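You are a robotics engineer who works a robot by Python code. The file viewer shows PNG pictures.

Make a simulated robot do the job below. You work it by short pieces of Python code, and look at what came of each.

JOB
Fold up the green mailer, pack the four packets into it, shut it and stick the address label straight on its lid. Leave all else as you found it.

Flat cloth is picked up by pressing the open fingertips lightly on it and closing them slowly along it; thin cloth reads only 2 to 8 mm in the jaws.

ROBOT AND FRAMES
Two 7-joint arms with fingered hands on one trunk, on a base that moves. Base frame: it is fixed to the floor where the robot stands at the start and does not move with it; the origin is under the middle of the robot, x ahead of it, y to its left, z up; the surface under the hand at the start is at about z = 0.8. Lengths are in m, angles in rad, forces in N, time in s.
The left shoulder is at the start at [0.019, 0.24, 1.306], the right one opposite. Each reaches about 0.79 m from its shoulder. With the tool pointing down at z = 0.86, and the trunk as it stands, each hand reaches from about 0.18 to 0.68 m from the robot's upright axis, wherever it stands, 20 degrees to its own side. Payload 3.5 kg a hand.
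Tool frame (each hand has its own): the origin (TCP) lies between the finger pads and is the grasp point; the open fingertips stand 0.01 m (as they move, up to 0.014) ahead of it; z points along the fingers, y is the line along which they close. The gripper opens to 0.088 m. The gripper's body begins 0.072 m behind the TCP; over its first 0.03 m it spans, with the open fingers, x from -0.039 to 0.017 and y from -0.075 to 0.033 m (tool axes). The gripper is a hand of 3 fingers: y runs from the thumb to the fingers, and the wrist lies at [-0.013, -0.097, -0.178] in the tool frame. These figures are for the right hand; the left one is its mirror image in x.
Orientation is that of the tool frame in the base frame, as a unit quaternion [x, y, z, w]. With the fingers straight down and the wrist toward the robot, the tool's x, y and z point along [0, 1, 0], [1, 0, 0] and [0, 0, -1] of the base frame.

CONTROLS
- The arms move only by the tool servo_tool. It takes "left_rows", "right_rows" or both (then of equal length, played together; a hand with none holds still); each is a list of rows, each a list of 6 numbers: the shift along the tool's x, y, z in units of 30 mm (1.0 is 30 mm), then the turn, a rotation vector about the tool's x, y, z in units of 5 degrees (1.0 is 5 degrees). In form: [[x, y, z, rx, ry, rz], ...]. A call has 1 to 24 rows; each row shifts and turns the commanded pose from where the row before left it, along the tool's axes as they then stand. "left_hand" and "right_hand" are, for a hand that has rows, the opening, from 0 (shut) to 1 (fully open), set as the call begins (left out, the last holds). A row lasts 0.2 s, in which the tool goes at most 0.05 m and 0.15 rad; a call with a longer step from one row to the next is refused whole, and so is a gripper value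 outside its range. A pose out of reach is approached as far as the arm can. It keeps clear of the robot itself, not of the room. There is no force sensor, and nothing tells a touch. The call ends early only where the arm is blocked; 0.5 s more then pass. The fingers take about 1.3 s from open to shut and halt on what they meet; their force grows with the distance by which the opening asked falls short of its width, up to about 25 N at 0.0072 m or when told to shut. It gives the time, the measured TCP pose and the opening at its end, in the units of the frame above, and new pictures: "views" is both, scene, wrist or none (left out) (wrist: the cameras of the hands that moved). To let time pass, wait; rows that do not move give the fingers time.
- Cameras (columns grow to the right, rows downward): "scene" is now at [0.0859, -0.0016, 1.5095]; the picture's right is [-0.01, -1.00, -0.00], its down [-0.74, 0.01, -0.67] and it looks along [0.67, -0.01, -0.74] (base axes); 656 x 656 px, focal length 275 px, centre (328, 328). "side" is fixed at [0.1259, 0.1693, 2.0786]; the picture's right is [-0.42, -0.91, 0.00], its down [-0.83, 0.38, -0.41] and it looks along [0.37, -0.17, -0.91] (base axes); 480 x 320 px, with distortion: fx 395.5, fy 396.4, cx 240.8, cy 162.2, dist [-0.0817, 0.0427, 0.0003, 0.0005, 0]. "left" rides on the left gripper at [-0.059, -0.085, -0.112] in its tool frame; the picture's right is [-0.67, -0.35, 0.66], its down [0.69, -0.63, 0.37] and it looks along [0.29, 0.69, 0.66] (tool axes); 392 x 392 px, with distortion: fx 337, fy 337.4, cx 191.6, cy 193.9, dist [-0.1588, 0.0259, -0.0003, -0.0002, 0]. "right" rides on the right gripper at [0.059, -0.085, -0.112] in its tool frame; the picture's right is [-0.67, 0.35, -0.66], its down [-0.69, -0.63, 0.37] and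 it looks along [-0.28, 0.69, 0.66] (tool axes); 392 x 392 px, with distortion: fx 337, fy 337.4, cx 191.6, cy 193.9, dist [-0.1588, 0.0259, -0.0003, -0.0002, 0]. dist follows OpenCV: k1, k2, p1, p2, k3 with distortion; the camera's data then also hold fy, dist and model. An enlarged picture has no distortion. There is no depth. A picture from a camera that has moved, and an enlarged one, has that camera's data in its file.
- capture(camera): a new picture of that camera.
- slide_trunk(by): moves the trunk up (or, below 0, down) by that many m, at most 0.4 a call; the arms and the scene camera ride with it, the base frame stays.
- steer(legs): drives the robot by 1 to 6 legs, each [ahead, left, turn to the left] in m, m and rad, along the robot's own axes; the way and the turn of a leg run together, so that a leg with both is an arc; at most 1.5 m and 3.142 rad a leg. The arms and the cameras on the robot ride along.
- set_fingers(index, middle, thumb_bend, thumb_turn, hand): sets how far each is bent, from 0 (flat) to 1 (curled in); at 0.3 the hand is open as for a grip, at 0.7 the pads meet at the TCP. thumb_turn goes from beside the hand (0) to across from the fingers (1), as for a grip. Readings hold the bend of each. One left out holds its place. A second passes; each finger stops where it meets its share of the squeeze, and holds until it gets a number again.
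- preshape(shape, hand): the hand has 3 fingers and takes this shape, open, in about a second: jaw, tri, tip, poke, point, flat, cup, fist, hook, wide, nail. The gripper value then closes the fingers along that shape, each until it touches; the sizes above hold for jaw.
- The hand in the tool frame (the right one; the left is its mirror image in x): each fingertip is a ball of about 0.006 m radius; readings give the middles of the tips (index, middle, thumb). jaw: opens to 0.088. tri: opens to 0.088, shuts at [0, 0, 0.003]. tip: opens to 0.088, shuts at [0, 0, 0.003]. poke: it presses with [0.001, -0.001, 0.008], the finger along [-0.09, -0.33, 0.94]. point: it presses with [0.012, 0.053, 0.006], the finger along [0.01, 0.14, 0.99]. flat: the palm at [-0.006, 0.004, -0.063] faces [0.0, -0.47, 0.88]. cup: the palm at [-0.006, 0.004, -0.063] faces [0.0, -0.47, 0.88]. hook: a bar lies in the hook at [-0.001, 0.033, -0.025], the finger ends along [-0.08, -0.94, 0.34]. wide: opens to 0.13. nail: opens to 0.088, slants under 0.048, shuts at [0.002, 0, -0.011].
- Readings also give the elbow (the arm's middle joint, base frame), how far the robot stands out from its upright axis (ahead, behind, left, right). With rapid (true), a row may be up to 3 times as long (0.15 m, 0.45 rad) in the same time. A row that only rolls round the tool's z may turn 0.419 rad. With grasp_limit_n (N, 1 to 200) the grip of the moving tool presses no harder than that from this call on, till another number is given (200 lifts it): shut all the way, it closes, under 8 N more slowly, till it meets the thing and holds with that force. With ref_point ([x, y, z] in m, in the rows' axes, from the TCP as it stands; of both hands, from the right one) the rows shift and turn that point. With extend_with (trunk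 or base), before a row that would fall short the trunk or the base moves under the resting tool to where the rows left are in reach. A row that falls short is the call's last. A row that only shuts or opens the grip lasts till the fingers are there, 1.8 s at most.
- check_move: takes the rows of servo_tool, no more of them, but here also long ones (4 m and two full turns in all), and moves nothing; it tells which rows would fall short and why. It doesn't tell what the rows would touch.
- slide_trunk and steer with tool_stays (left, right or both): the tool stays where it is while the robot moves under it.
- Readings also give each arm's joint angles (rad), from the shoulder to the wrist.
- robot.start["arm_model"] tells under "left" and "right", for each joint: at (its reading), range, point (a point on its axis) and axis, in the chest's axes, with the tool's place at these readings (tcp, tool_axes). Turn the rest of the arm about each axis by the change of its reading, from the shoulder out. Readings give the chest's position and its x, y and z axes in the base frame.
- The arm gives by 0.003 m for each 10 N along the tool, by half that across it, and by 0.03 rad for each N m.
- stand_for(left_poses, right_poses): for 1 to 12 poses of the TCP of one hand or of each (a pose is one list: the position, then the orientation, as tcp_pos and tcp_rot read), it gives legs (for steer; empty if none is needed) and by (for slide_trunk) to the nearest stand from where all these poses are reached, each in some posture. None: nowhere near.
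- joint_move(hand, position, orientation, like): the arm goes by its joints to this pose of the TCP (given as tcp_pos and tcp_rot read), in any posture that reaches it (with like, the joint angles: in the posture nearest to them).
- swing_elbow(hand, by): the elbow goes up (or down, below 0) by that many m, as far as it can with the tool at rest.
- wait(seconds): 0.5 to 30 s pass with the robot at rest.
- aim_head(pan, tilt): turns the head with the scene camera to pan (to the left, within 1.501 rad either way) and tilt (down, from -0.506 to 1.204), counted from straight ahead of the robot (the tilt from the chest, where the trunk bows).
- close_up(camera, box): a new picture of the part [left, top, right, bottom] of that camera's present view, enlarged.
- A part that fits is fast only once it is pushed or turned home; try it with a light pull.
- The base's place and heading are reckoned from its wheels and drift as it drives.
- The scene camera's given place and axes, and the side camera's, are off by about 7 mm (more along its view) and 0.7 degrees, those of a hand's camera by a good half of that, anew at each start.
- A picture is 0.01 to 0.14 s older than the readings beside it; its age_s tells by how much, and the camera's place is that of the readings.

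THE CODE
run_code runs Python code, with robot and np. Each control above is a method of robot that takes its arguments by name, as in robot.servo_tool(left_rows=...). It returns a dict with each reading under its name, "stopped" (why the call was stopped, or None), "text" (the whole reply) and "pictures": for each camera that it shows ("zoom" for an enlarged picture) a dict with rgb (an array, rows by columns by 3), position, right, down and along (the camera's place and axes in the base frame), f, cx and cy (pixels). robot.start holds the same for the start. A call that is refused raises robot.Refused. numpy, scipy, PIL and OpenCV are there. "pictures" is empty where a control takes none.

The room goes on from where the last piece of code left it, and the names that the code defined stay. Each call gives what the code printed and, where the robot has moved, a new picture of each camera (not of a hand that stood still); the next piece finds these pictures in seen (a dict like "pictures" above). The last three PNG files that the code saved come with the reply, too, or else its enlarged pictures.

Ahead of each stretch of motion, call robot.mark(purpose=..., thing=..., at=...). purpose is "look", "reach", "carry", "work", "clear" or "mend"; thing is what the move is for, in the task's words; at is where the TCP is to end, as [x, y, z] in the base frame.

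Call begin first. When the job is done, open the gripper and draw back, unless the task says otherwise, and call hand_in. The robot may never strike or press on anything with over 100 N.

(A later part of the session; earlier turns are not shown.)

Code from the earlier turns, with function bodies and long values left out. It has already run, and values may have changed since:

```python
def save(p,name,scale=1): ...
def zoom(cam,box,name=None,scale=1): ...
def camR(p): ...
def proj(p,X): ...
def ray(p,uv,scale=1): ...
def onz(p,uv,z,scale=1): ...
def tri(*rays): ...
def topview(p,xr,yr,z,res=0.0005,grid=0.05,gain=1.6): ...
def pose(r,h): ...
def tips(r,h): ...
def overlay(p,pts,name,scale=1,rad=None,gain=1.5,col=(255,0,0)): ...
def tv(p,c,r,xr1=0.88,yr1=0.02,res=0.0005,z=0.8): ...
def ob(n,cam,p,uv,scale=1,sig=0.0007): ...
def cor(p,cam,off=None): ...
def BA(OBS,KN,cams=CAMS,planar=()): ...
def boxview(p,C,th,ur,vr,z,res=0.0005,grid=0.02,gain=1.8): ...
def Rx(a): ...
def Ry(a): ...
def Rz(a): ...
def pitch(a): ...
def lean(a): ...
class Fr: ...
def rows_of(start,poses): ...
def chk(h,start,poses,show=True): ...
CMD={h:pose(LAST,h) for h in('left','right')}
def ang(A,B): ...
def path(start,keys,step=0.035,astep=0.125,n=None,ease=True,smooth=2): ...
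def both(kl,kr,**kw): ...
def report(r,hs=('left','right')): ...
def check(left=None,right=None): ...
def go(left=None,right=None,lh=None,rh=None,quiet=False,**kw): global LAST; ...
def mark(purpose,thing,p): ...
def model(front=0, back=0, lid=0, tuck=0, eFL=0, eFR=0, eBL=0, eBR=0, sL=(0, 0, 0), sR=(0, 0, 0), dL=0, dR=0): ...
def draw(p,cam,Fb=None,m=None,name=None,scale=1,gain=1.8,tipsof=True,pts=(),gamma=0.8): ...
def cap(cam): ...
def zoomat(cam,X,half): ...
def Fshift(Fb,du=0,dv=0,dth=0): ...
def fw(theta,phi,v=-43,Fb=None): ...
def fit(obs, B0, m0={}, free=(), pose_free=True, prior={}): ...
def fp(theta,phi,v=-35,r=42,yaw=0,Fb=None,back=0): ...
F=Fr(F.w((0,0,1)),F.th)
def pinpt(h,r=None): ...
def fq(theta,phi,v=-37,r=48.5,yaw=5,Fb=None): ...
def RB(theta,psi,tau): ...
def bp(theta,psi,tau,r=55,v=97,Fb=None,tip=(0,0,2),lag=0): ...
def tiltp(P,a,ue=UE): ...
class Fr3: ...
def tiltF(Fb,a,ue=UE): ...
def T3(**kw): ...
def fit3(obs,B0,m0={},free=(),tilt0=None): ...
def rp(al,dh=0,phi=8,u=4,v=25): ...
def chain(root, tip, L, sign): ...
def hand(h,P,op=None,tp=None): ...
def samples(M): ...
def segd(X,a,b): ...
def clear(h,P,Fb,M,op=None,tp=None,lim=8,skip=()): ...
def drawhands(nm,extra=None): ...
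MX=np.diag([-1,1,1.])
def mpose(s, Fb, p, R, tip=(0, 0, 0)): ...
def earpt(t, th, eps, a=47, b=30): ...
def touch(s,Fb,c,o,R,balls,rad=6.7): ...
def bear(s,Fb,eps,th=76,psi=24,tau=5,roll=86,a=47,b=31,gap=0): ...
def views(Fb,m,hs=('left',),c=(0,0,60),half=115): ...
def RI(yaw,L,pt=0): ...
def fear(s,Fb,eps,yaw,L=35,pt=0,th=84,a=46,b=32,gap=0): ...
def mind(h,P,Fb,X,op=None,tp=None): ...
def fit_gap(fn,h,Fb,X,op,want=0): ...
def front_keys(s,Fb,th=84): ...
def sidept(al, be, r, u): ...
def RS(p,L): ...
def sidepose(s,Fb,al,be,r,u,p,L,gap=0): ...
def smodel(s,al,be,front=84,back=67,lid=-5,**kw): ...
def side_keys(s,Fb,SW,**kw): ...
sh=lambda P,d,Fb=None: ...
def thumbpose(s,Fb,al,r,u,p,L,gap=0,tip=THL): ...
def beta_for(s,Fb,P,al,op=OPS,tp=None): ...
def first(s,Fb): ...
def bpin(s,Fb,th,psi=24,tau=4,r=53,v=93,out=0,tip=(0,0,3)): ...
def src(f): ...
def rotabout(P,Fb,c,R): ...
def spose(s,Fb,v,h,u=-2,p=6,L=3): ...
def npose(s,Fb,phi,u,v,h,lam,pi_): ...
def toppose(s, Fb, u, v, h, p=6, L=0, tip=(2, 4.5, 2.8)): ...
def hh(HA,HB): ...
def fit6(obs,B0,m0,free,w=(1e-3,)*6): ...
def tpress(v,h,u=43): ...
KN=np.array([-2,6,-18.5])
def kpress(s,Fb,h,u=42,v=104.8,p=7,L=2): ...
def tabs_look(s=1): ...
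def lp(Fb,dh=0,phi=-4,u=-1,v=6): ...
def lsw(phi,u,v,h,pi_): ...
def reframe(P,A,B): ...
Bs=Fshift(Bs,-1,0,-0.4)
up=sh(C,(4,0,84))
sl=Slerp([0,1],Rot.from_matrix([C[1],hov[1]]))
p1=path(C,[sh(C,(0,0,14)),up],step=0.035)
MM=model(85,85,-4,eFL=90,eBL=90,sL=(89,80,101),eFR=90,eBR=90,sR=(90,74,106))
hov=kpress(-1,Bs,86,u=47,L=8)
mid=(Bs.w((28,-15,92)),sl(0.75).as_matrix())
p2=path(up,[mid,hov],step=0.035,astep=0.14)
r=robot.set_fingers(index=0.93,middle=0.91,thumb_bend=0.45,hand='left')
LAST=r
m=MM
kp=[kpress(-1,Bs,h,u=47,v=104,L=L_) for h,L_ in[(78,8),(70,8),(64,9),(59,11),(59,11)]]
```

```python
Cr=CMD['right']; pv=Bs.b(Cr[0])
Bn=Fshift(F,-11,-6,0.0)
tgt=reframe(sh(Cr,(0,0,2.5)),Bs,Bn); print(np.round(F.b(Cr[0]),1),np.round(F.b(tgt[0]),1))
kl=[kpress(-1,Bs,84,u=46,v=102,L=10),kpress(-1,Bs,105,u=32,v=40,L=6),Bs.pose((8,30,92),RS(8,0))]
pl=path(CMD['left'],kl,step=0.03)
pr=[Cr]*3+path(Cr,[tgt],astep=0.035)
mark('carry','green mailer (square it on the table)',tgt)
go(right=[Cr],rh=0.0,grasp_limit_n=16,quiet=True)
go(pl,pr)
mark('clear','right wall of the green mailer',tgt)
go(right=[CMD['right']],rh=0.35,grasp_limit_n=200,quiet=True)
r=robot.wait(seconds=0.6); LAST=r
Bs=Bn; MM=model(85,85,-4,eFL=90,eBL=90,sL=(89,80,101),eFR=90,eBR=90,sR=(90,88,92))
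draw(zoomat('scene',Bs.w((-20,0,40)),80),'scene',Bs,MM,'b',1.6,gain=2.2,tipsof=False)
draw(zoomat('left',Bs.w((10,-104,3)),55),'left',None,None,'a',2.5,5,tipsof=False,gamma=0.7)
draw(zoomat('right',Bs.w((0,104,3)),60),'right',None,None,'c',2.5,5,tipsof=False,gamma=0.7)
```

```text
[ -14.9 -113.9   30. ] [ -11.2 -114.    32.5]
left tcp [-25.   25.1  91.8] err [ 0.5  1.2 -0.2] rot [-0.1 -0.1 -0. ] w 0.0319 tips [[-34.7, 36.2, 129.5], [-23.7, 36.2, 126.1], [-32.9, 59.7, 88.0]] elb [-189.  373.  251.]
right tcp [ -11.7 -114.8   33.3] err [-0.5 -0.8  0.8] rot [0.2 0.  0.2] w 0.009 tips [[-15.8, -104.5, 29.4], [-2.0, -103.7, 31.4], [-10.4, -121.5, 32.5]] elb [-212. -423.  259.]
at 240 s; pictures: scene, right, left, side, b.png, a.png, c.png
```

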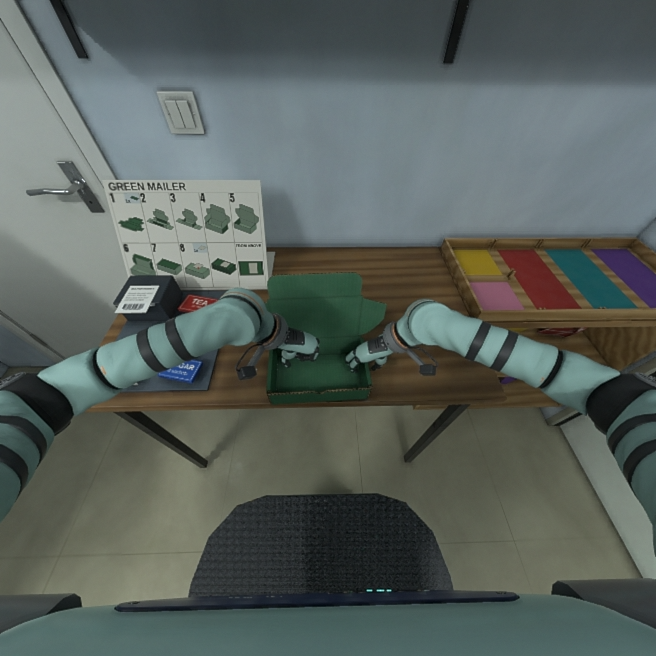

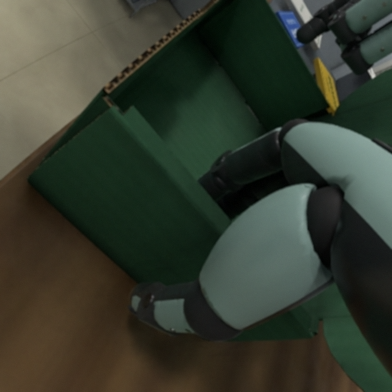

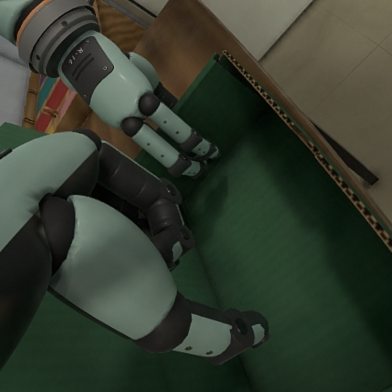

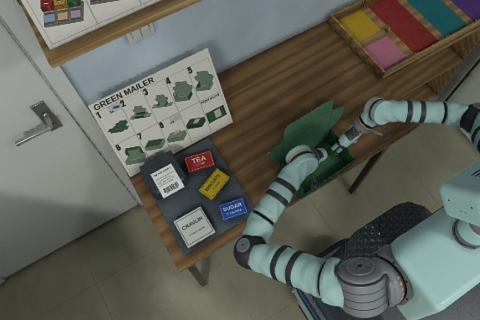

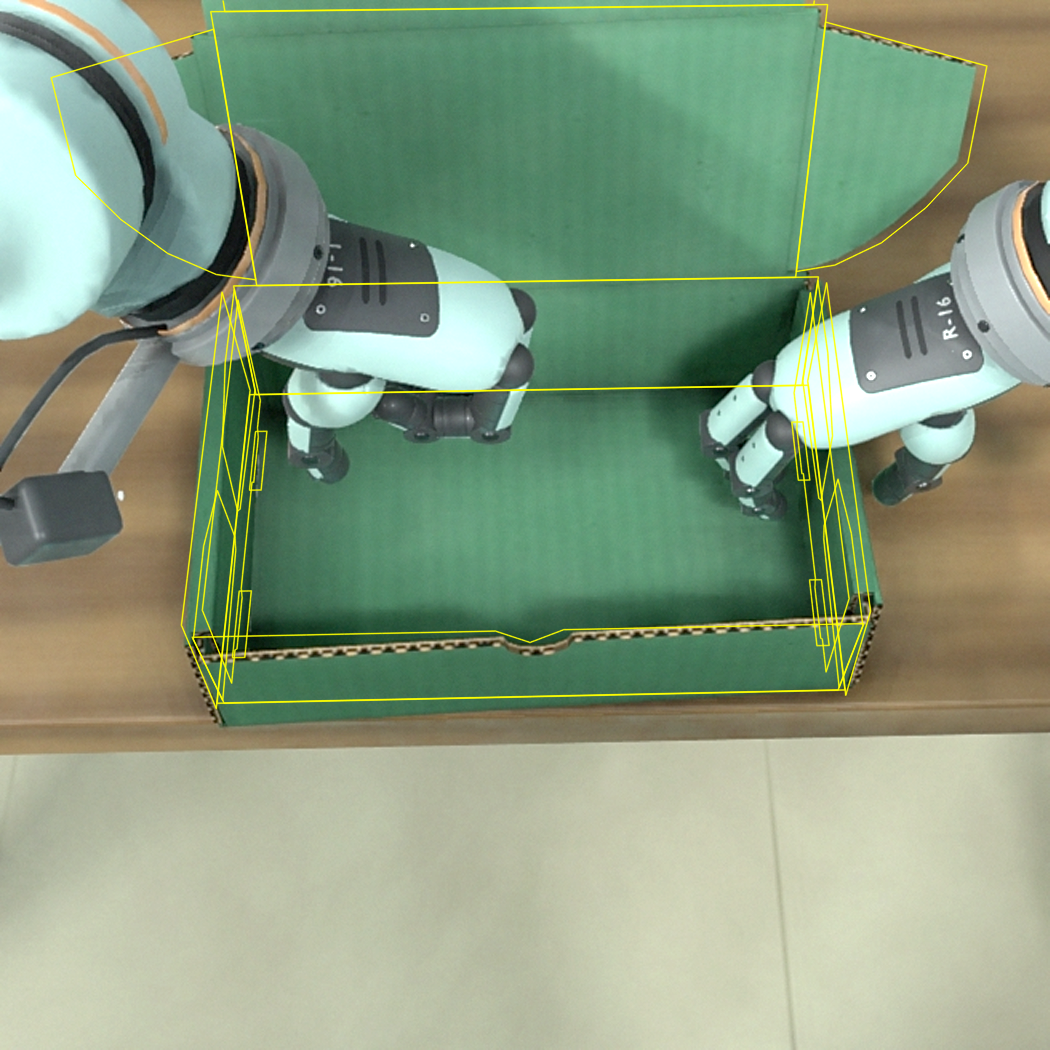

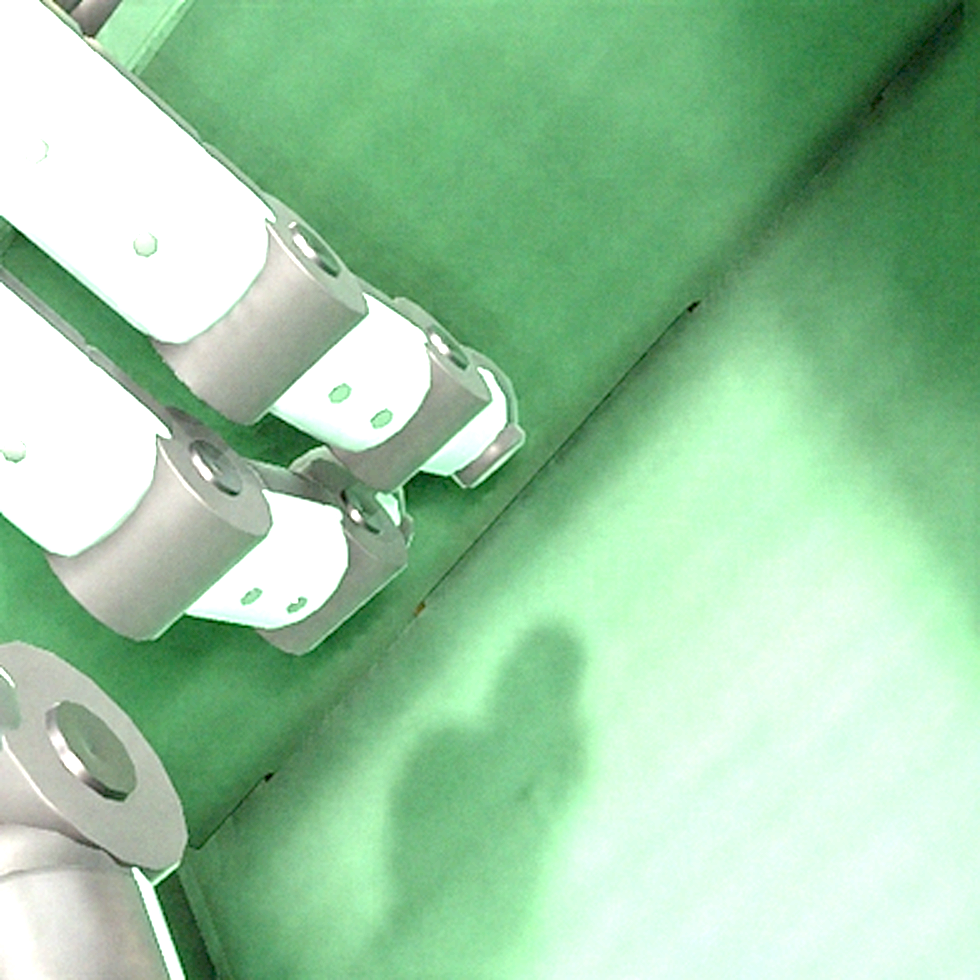

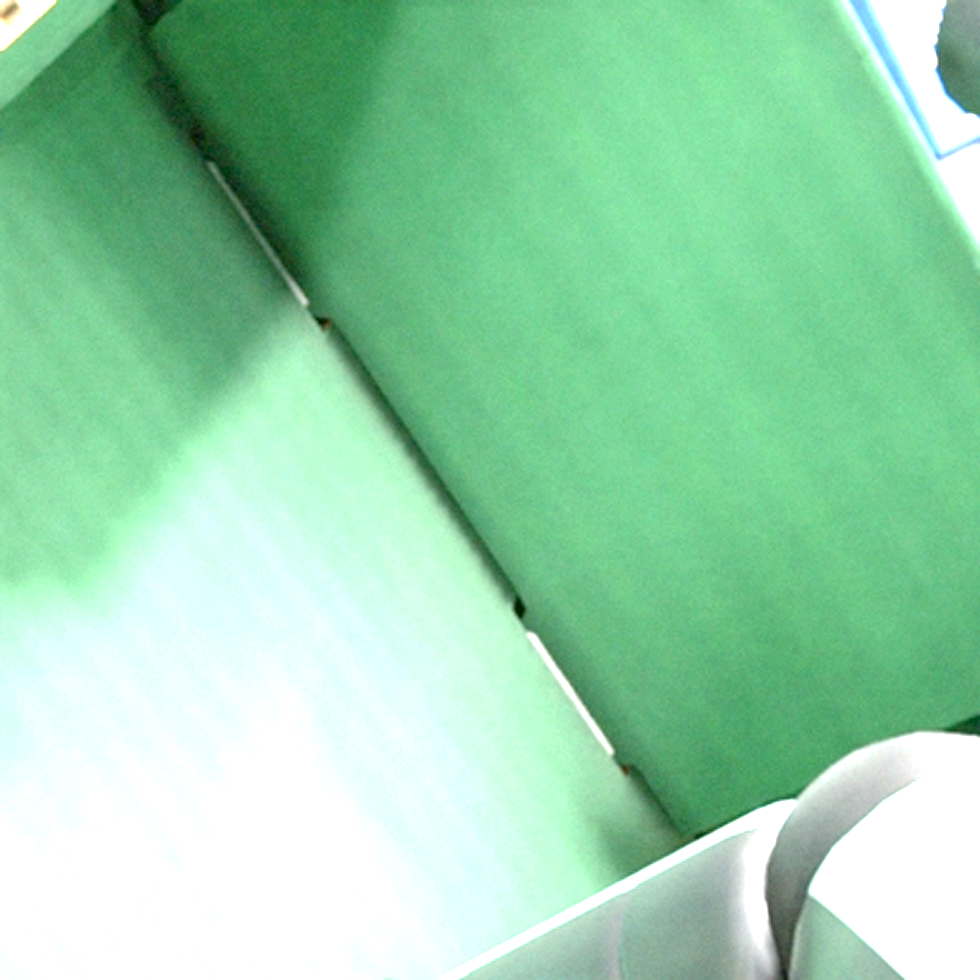

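```python
Bs=Fshift(F,-15,-5,1.6)
mm=dict(front=85,back=85,lid=-4,eFL=90,eFR=90,eBL=90,eBR=90,sL=(89,80,100),sR=(90,88,92))
views(Bs,model(**mm),('left','right'),c=(0,0,90),half=135)
report(LAST)
```

```text
left tcp [-25.   25.   91.7] err [ 0.5  1.1 -0.3] rot [-0.1 -0.1 -0. ] w 0.0319 tips [[-34.7, 36.1, 129.4], [-23.7, 36.1, 126.0], [-32.9, 59.6, 87.9]] elb [-189.  374.  246.]
right tcp [ -11.7 -114.8   33.2] err [-0.5 -0.8  0.7] rot [0.2 0.  0.2] w 0.031 tips [[-16.9, -93.6, 29.6], [-2.9, -93.4, 31.7], [-10.9, -136.3, 30.7]] elb [-212. -423.  259.]
at 240 s; pictures: b.png, a.png, c.png
```

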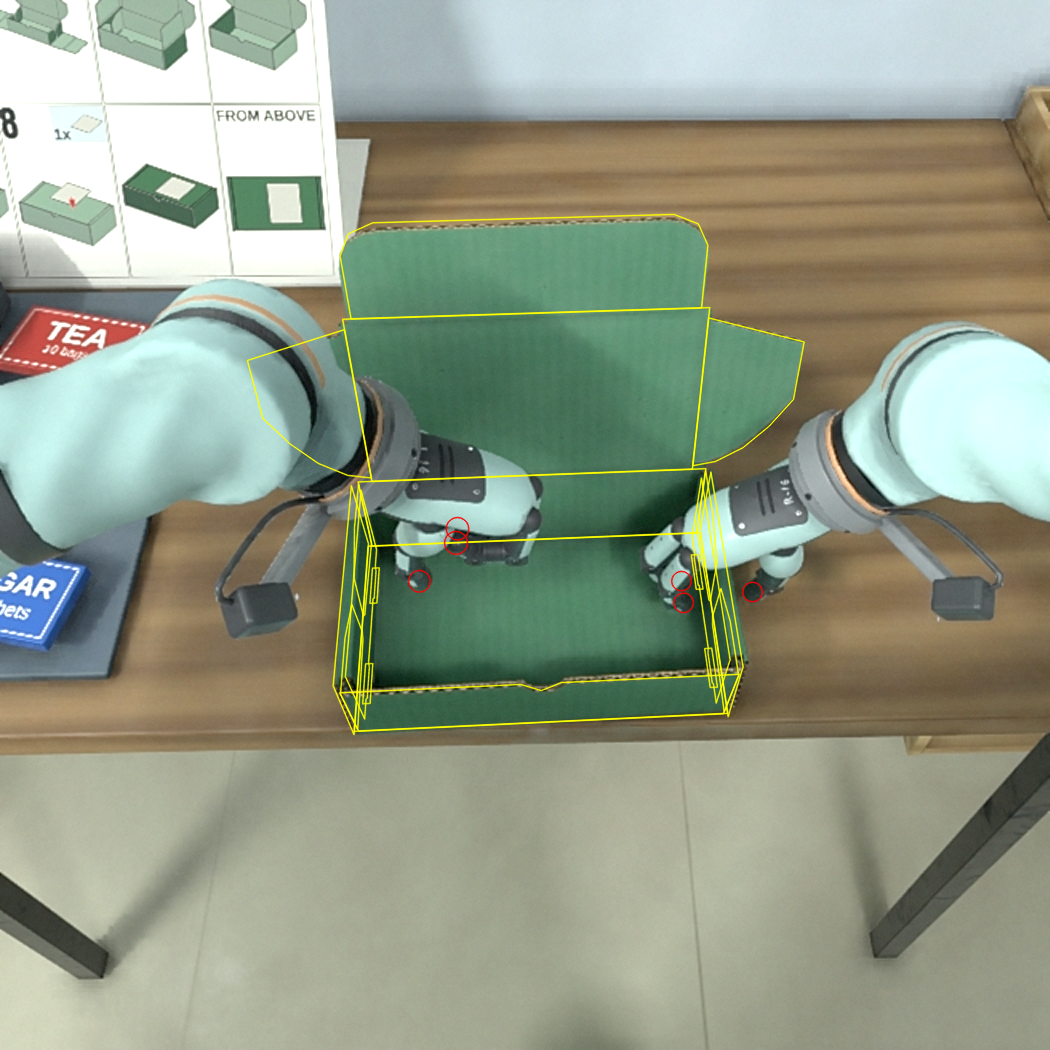

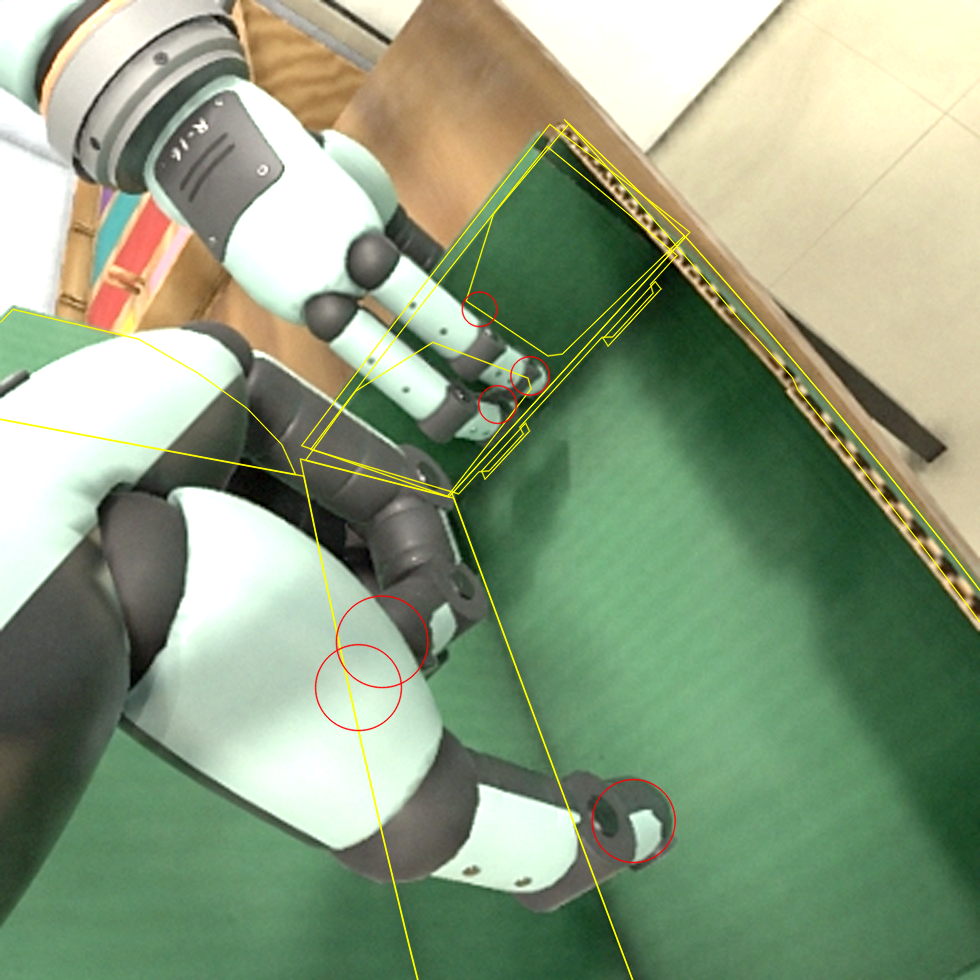

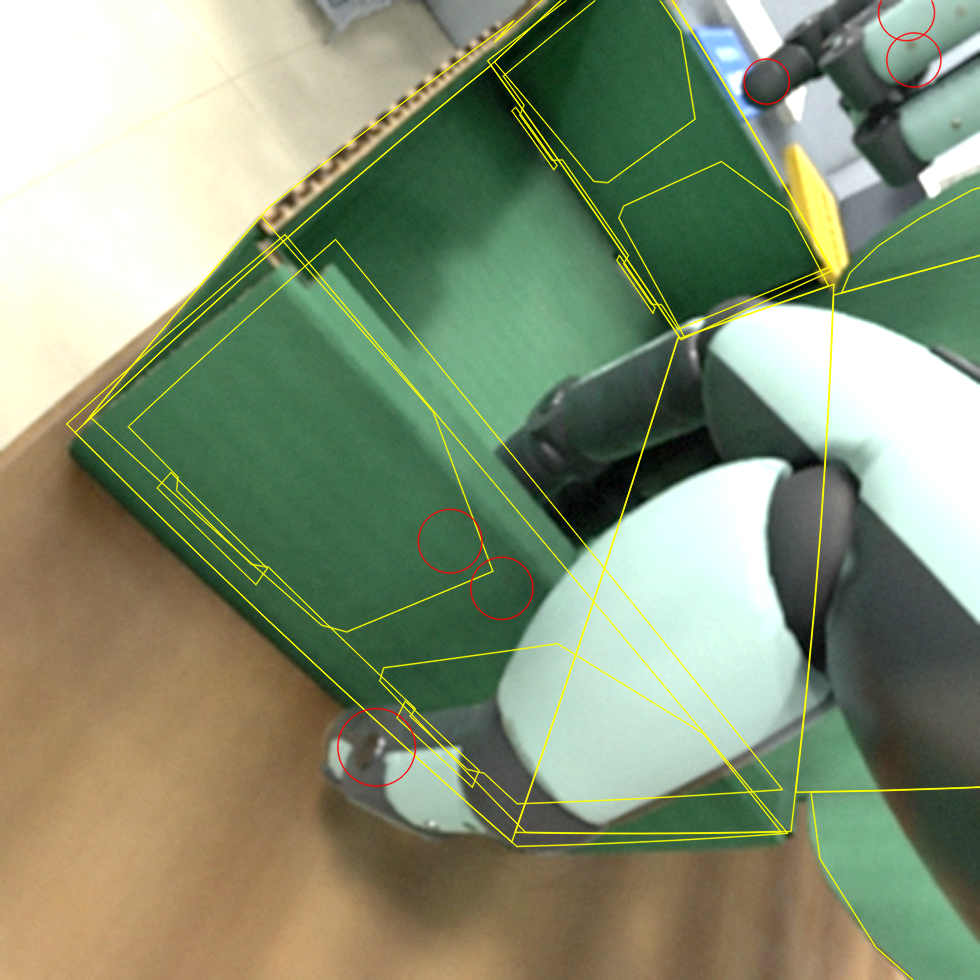

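```python
draw(zoomat('scene',Bs.w((0,100,35)),34),'scene',None,None,'b',1.6,gain=2.6,tipsof=False,gamma=0.7)
draw(zoomat('right',Bs.w((0,104,25)),75),'right',None,None,'c',2.5,5,tipsof=False,gamma=0.7)
draw(zoomat('scene',Bs.w((0,-100,35)),34),'scene',None,None,'a',1.6,gain=2.6,tipsof=False,gamma=0.7)
```

```text
at 240 s; pictures: b.png, c.png, a.png
```

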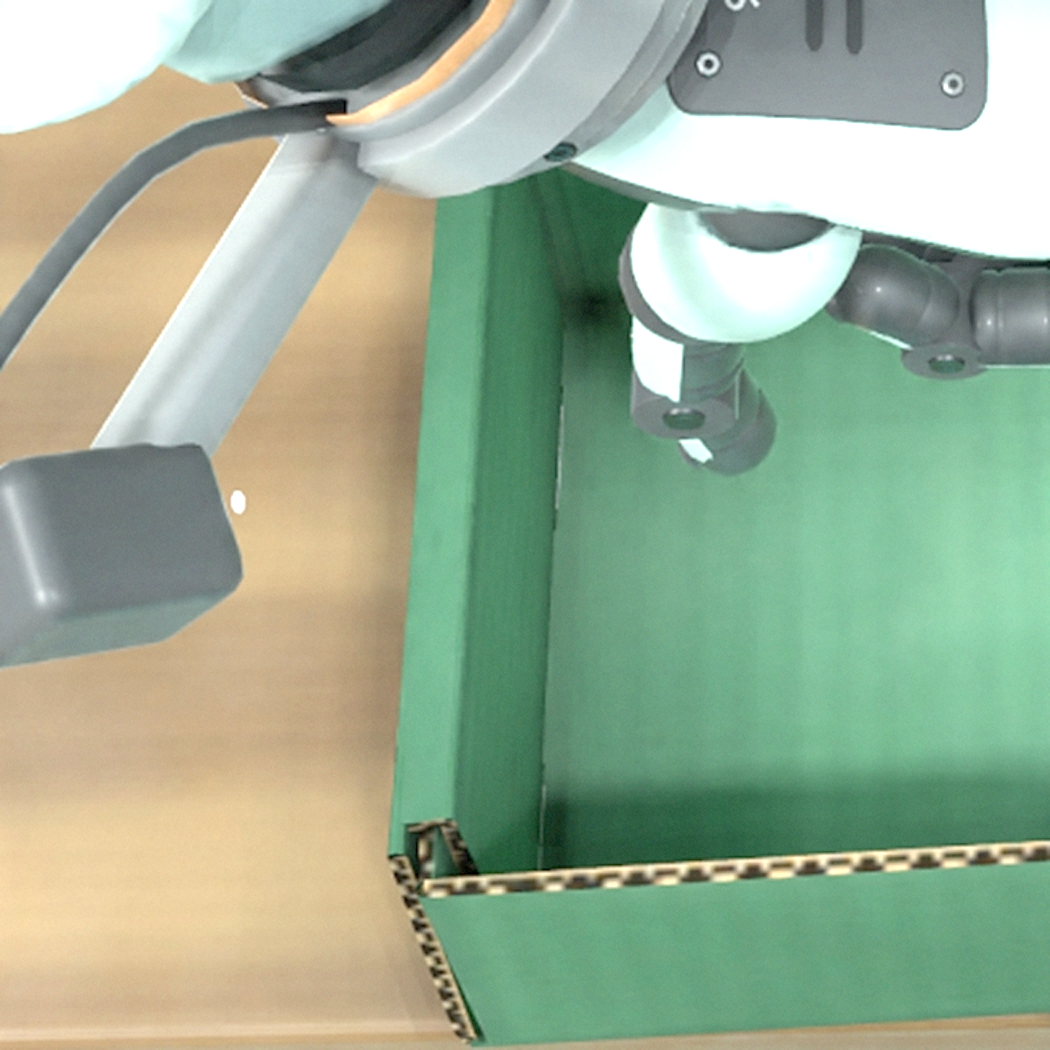

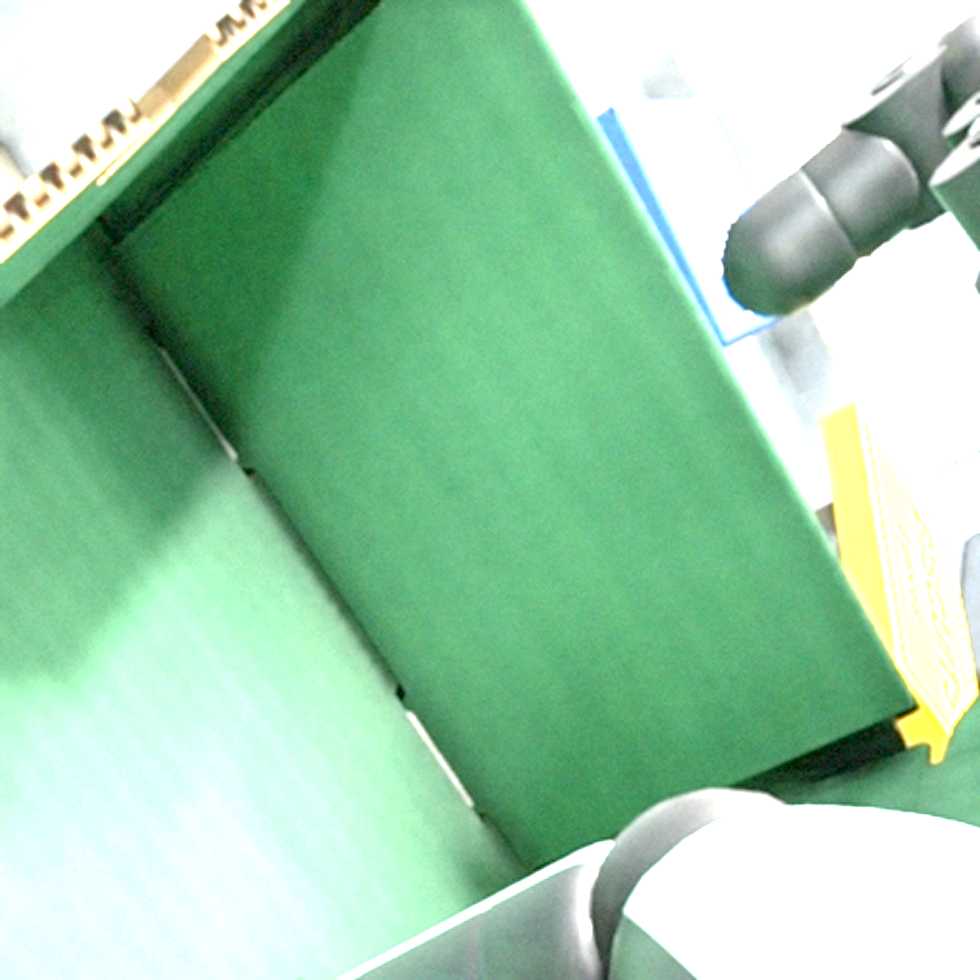

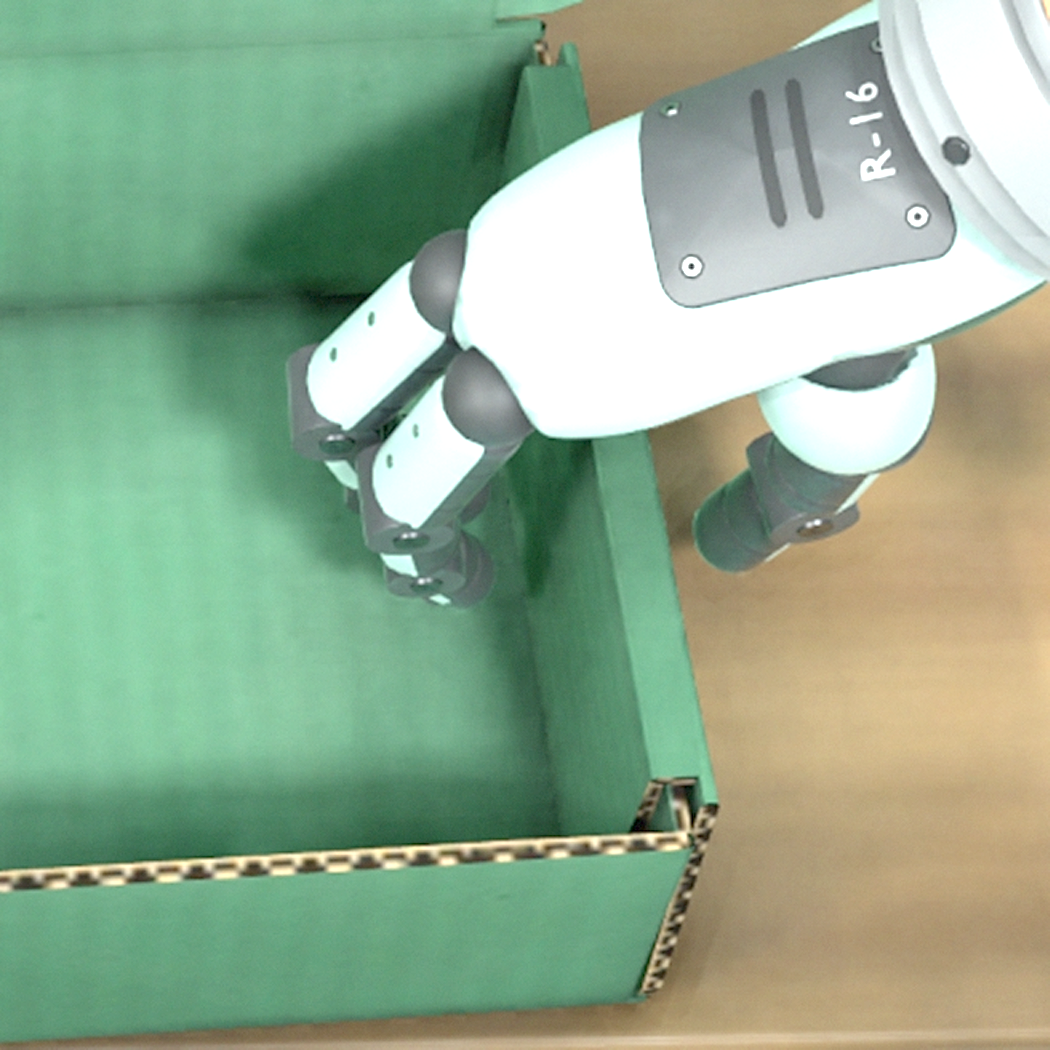

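```python
MM=model(**mm)
def fpress(h,u=-2,v=104.5,p=6,L=-10): return Bs.pose((u,v,h),RS(p,L),MX@KN)
tpL=[(F.R.T*0+np.eye(3))@(pose(LAST,'left')[1].T@(t-pose(LAST,'left')[0])) for t in tips(LAST,'left')]
print(np.round(np.array(tpL)*1000,1))
k=[fpress(96,v=90),fpress(72)]
pl=path(CMD['left'],k)
for P in pl: print(np.round(Bs.b(P[0])),clear('left',P,Bs,MM,tp=tpL,lim=10))
check(pl+[fpress(60)],None)
draw(zoomat('right',pose(LAST,'left')[0]+np.array([0,0,0.015]),60),'right',None,None,'c',2.5,2,tipsof=False)
```

```text
[[ -2.7 -12.2 -38.5]
 [  7.6 -10.7 -33.6]
 [ -3.6 -35.3   3.2]]
[-8. 45. 89.] []
[-4. 78. 83.] [(9, 'th2', 'oL'), (10, 'th2', 'iL')]
[ -2. 105.  69.] []
[ -2. 114.  55.] [(4, 'idx1', 'iL'), (4, 'mid1', 'iL'), (5, 'idx2', 'iL'), (5, 'mid2', 'iL'), (9, 'idx1', 'oL'), (9, 'idx2', 'oL'), (9, 'mid2', 'oL'), (10, 'mid1', 'oL')]
CHECK: every row is in reach
at 240 s; pictures: scene, side, c.png
```

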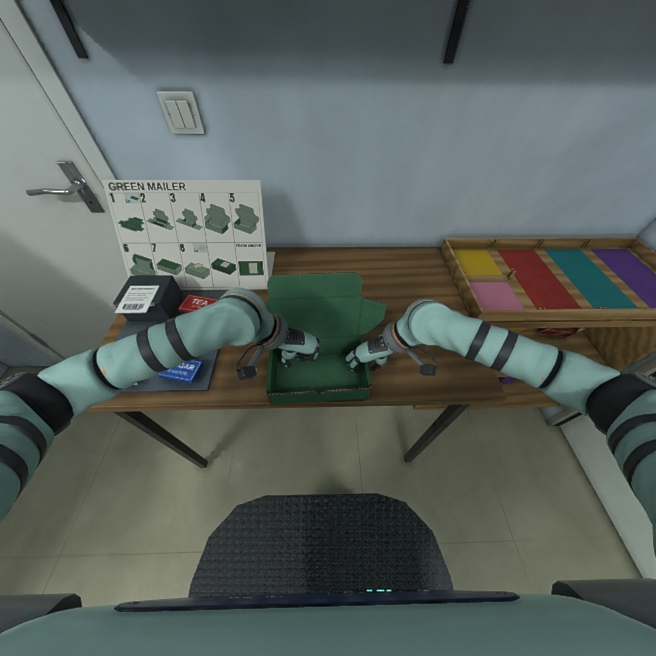

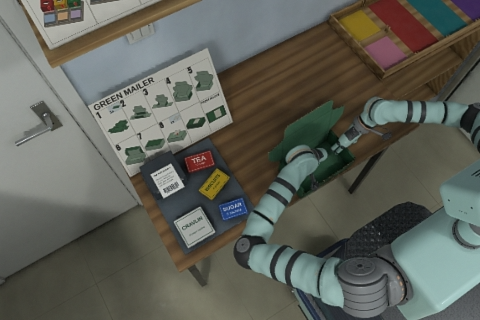

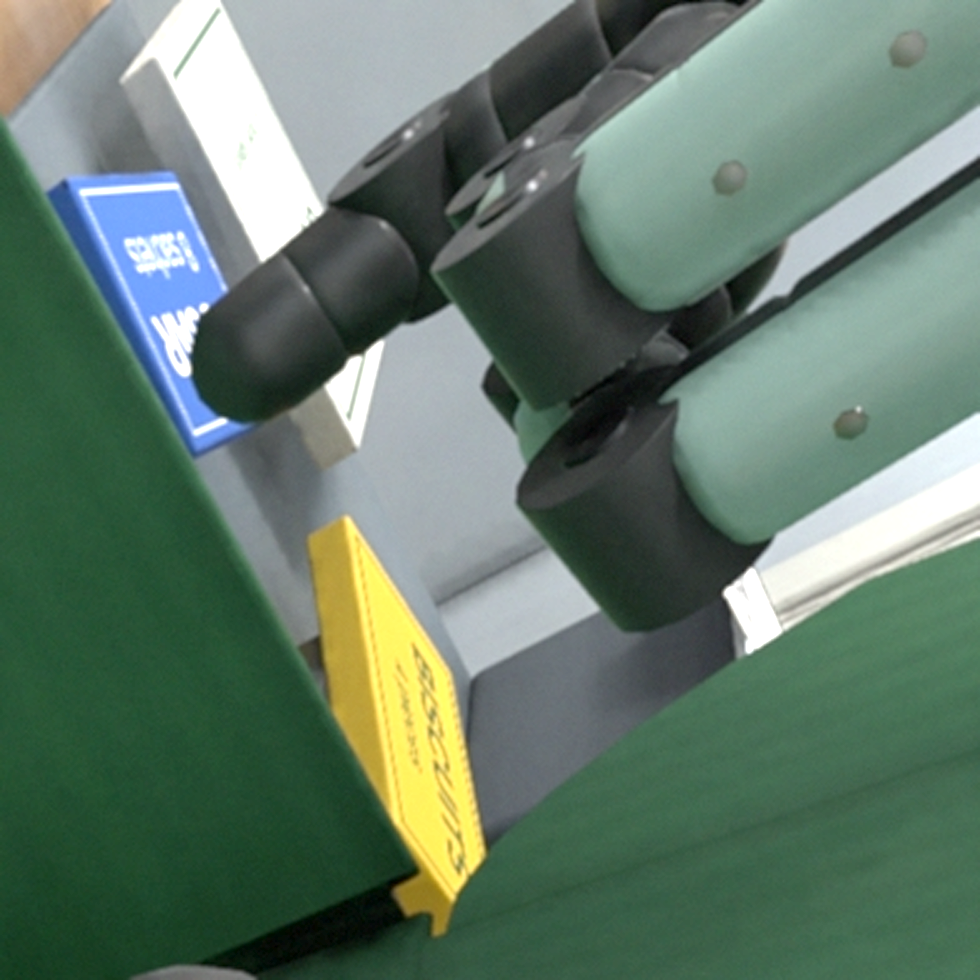

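```python
mark('work','left inner wall: press its tabs home',fpress(61))
pl=path(CMD['left'],[fpress(98,v=90),fpress(74)])+[fpress(h) for h in (70,67,64,62,61)]
go(pl,None)
draw(zoomat('right',Bs.w((0,104,35)),75),'right',None,None,'c',2.5,5,tipsof=False,gamma=0.7)
draw(zoomat('scene',Bs.w((0,100,45)),45),'scene',None,None,'b',1.6,gain=2.2,tipsof=False,gamma=0.7)
```

```text
left tcp [-19.6 105.7  50.1] err [ 0.6 -2.9  6.4] rot [-0.6 -0.6  0.1] w 0.0319 tips [[-26.9, 111.3, 89.5], [-17.5, 112.4, 87.1], [-23.9, 141.0, 52.3]] elb [-199.  403.  262.]
at 242 s; pictures: scene, left, side, c.png, b.png
```

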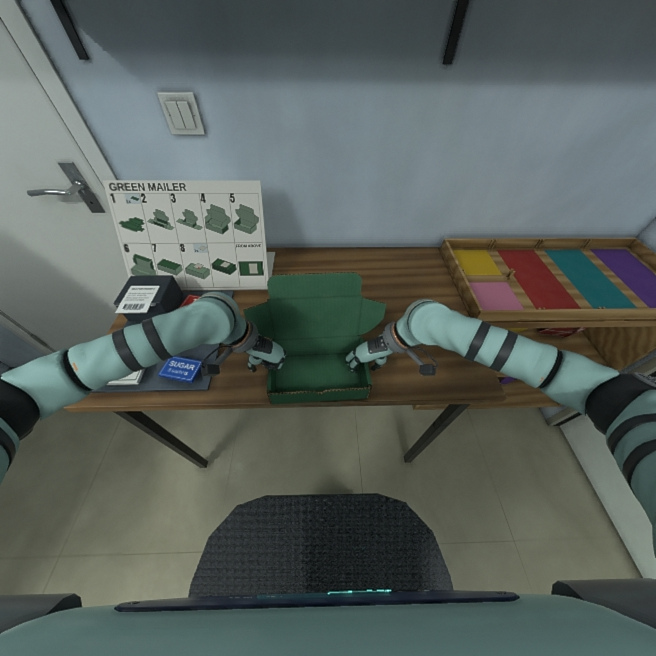

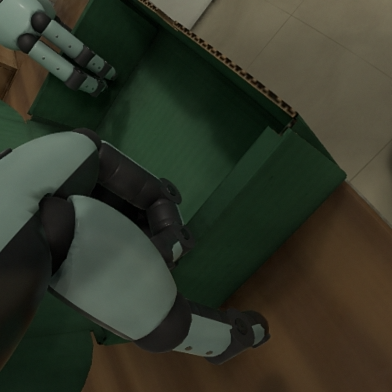

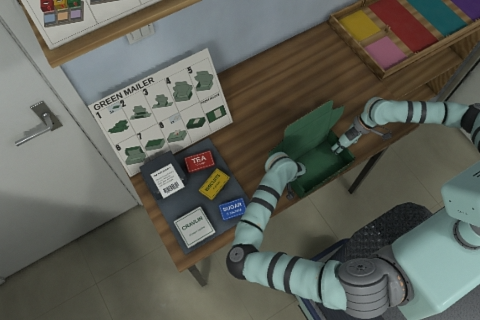

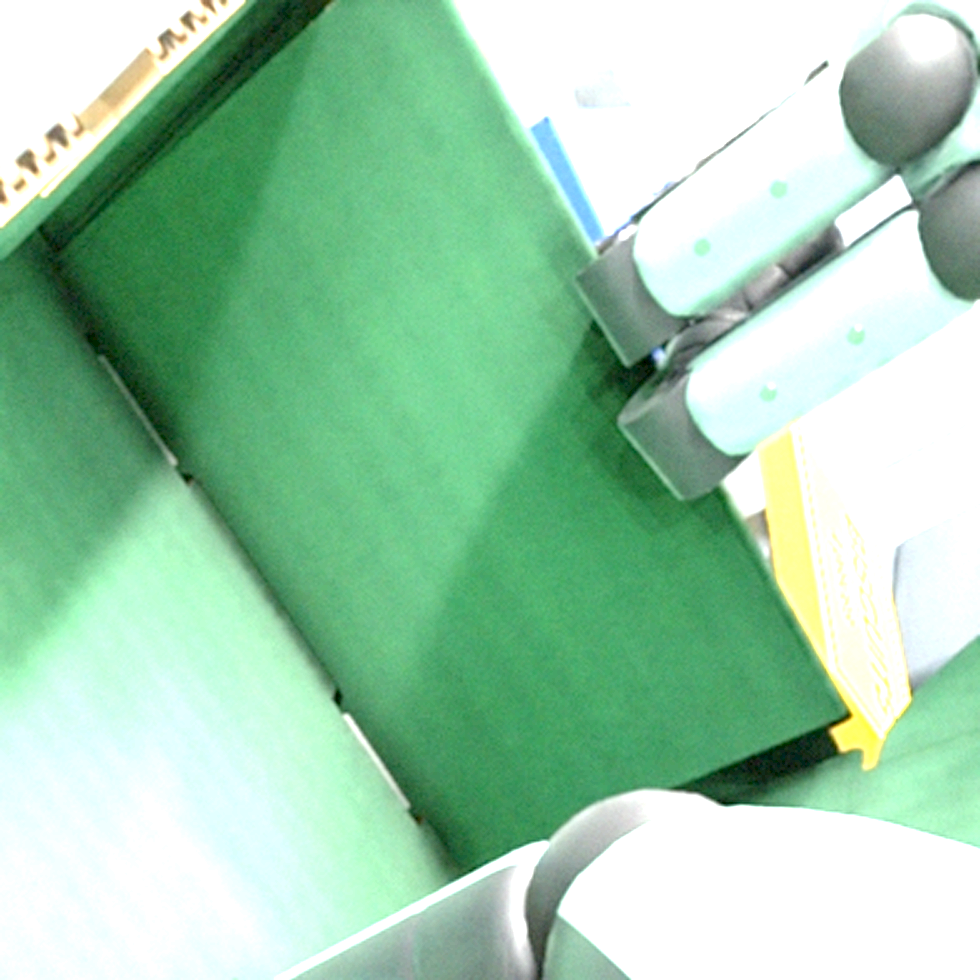

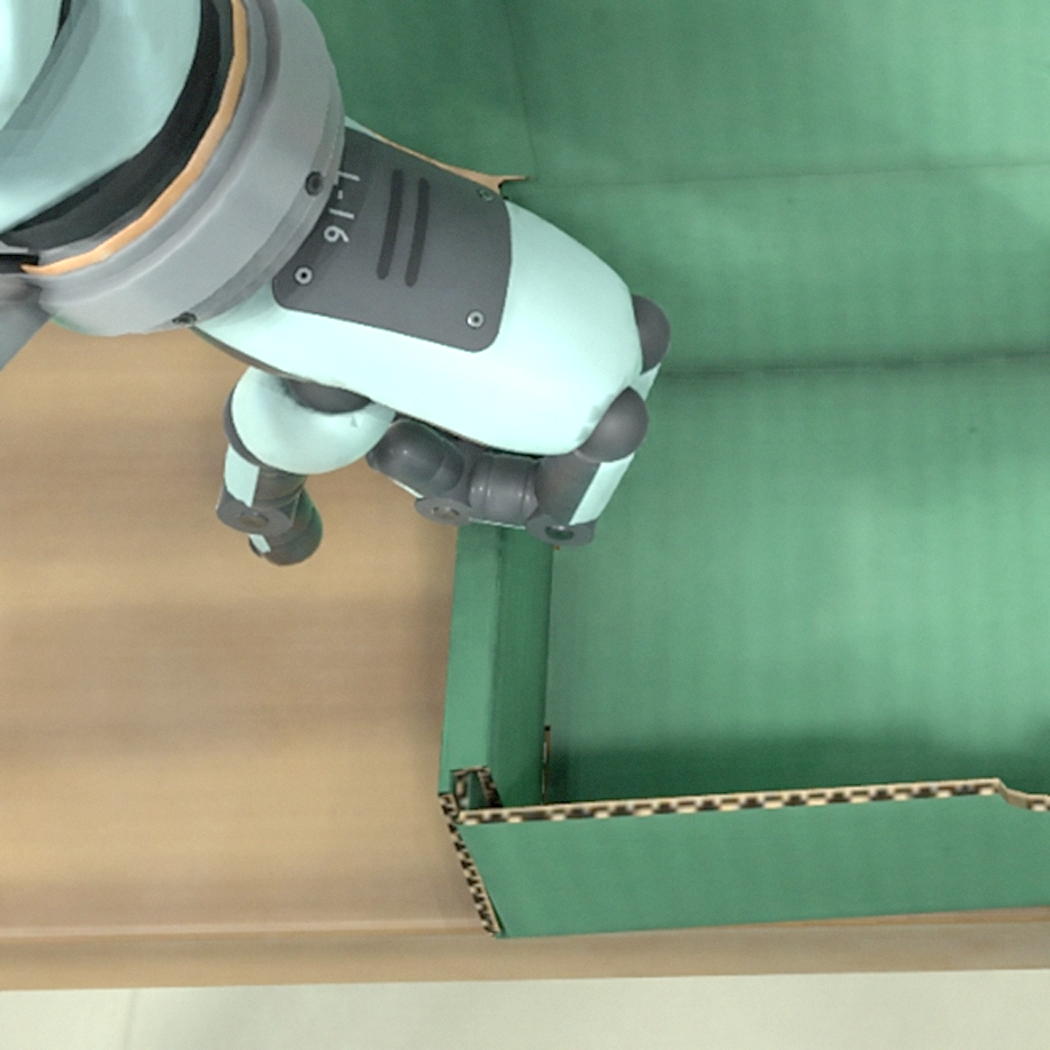

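```python
draw(zoomat('scene',Bs.w((-55,103,50)),14),'scene',None,None,'b',1.6,gain=2.8,tipsof=False,gamma=0.7)
draw(zoomat('right',Bs.w((34,104,3)),20),'right',None,None,'c',2.5,5,tipsof=False,gamma=0.7)
draw(zoomat('left',Bs.w((-30,105,64)),95),'left',None,None,'a',2.5,4,tipsof=False)
```

```text
at 242 s; pictures: b.png, c.png, a.png
```

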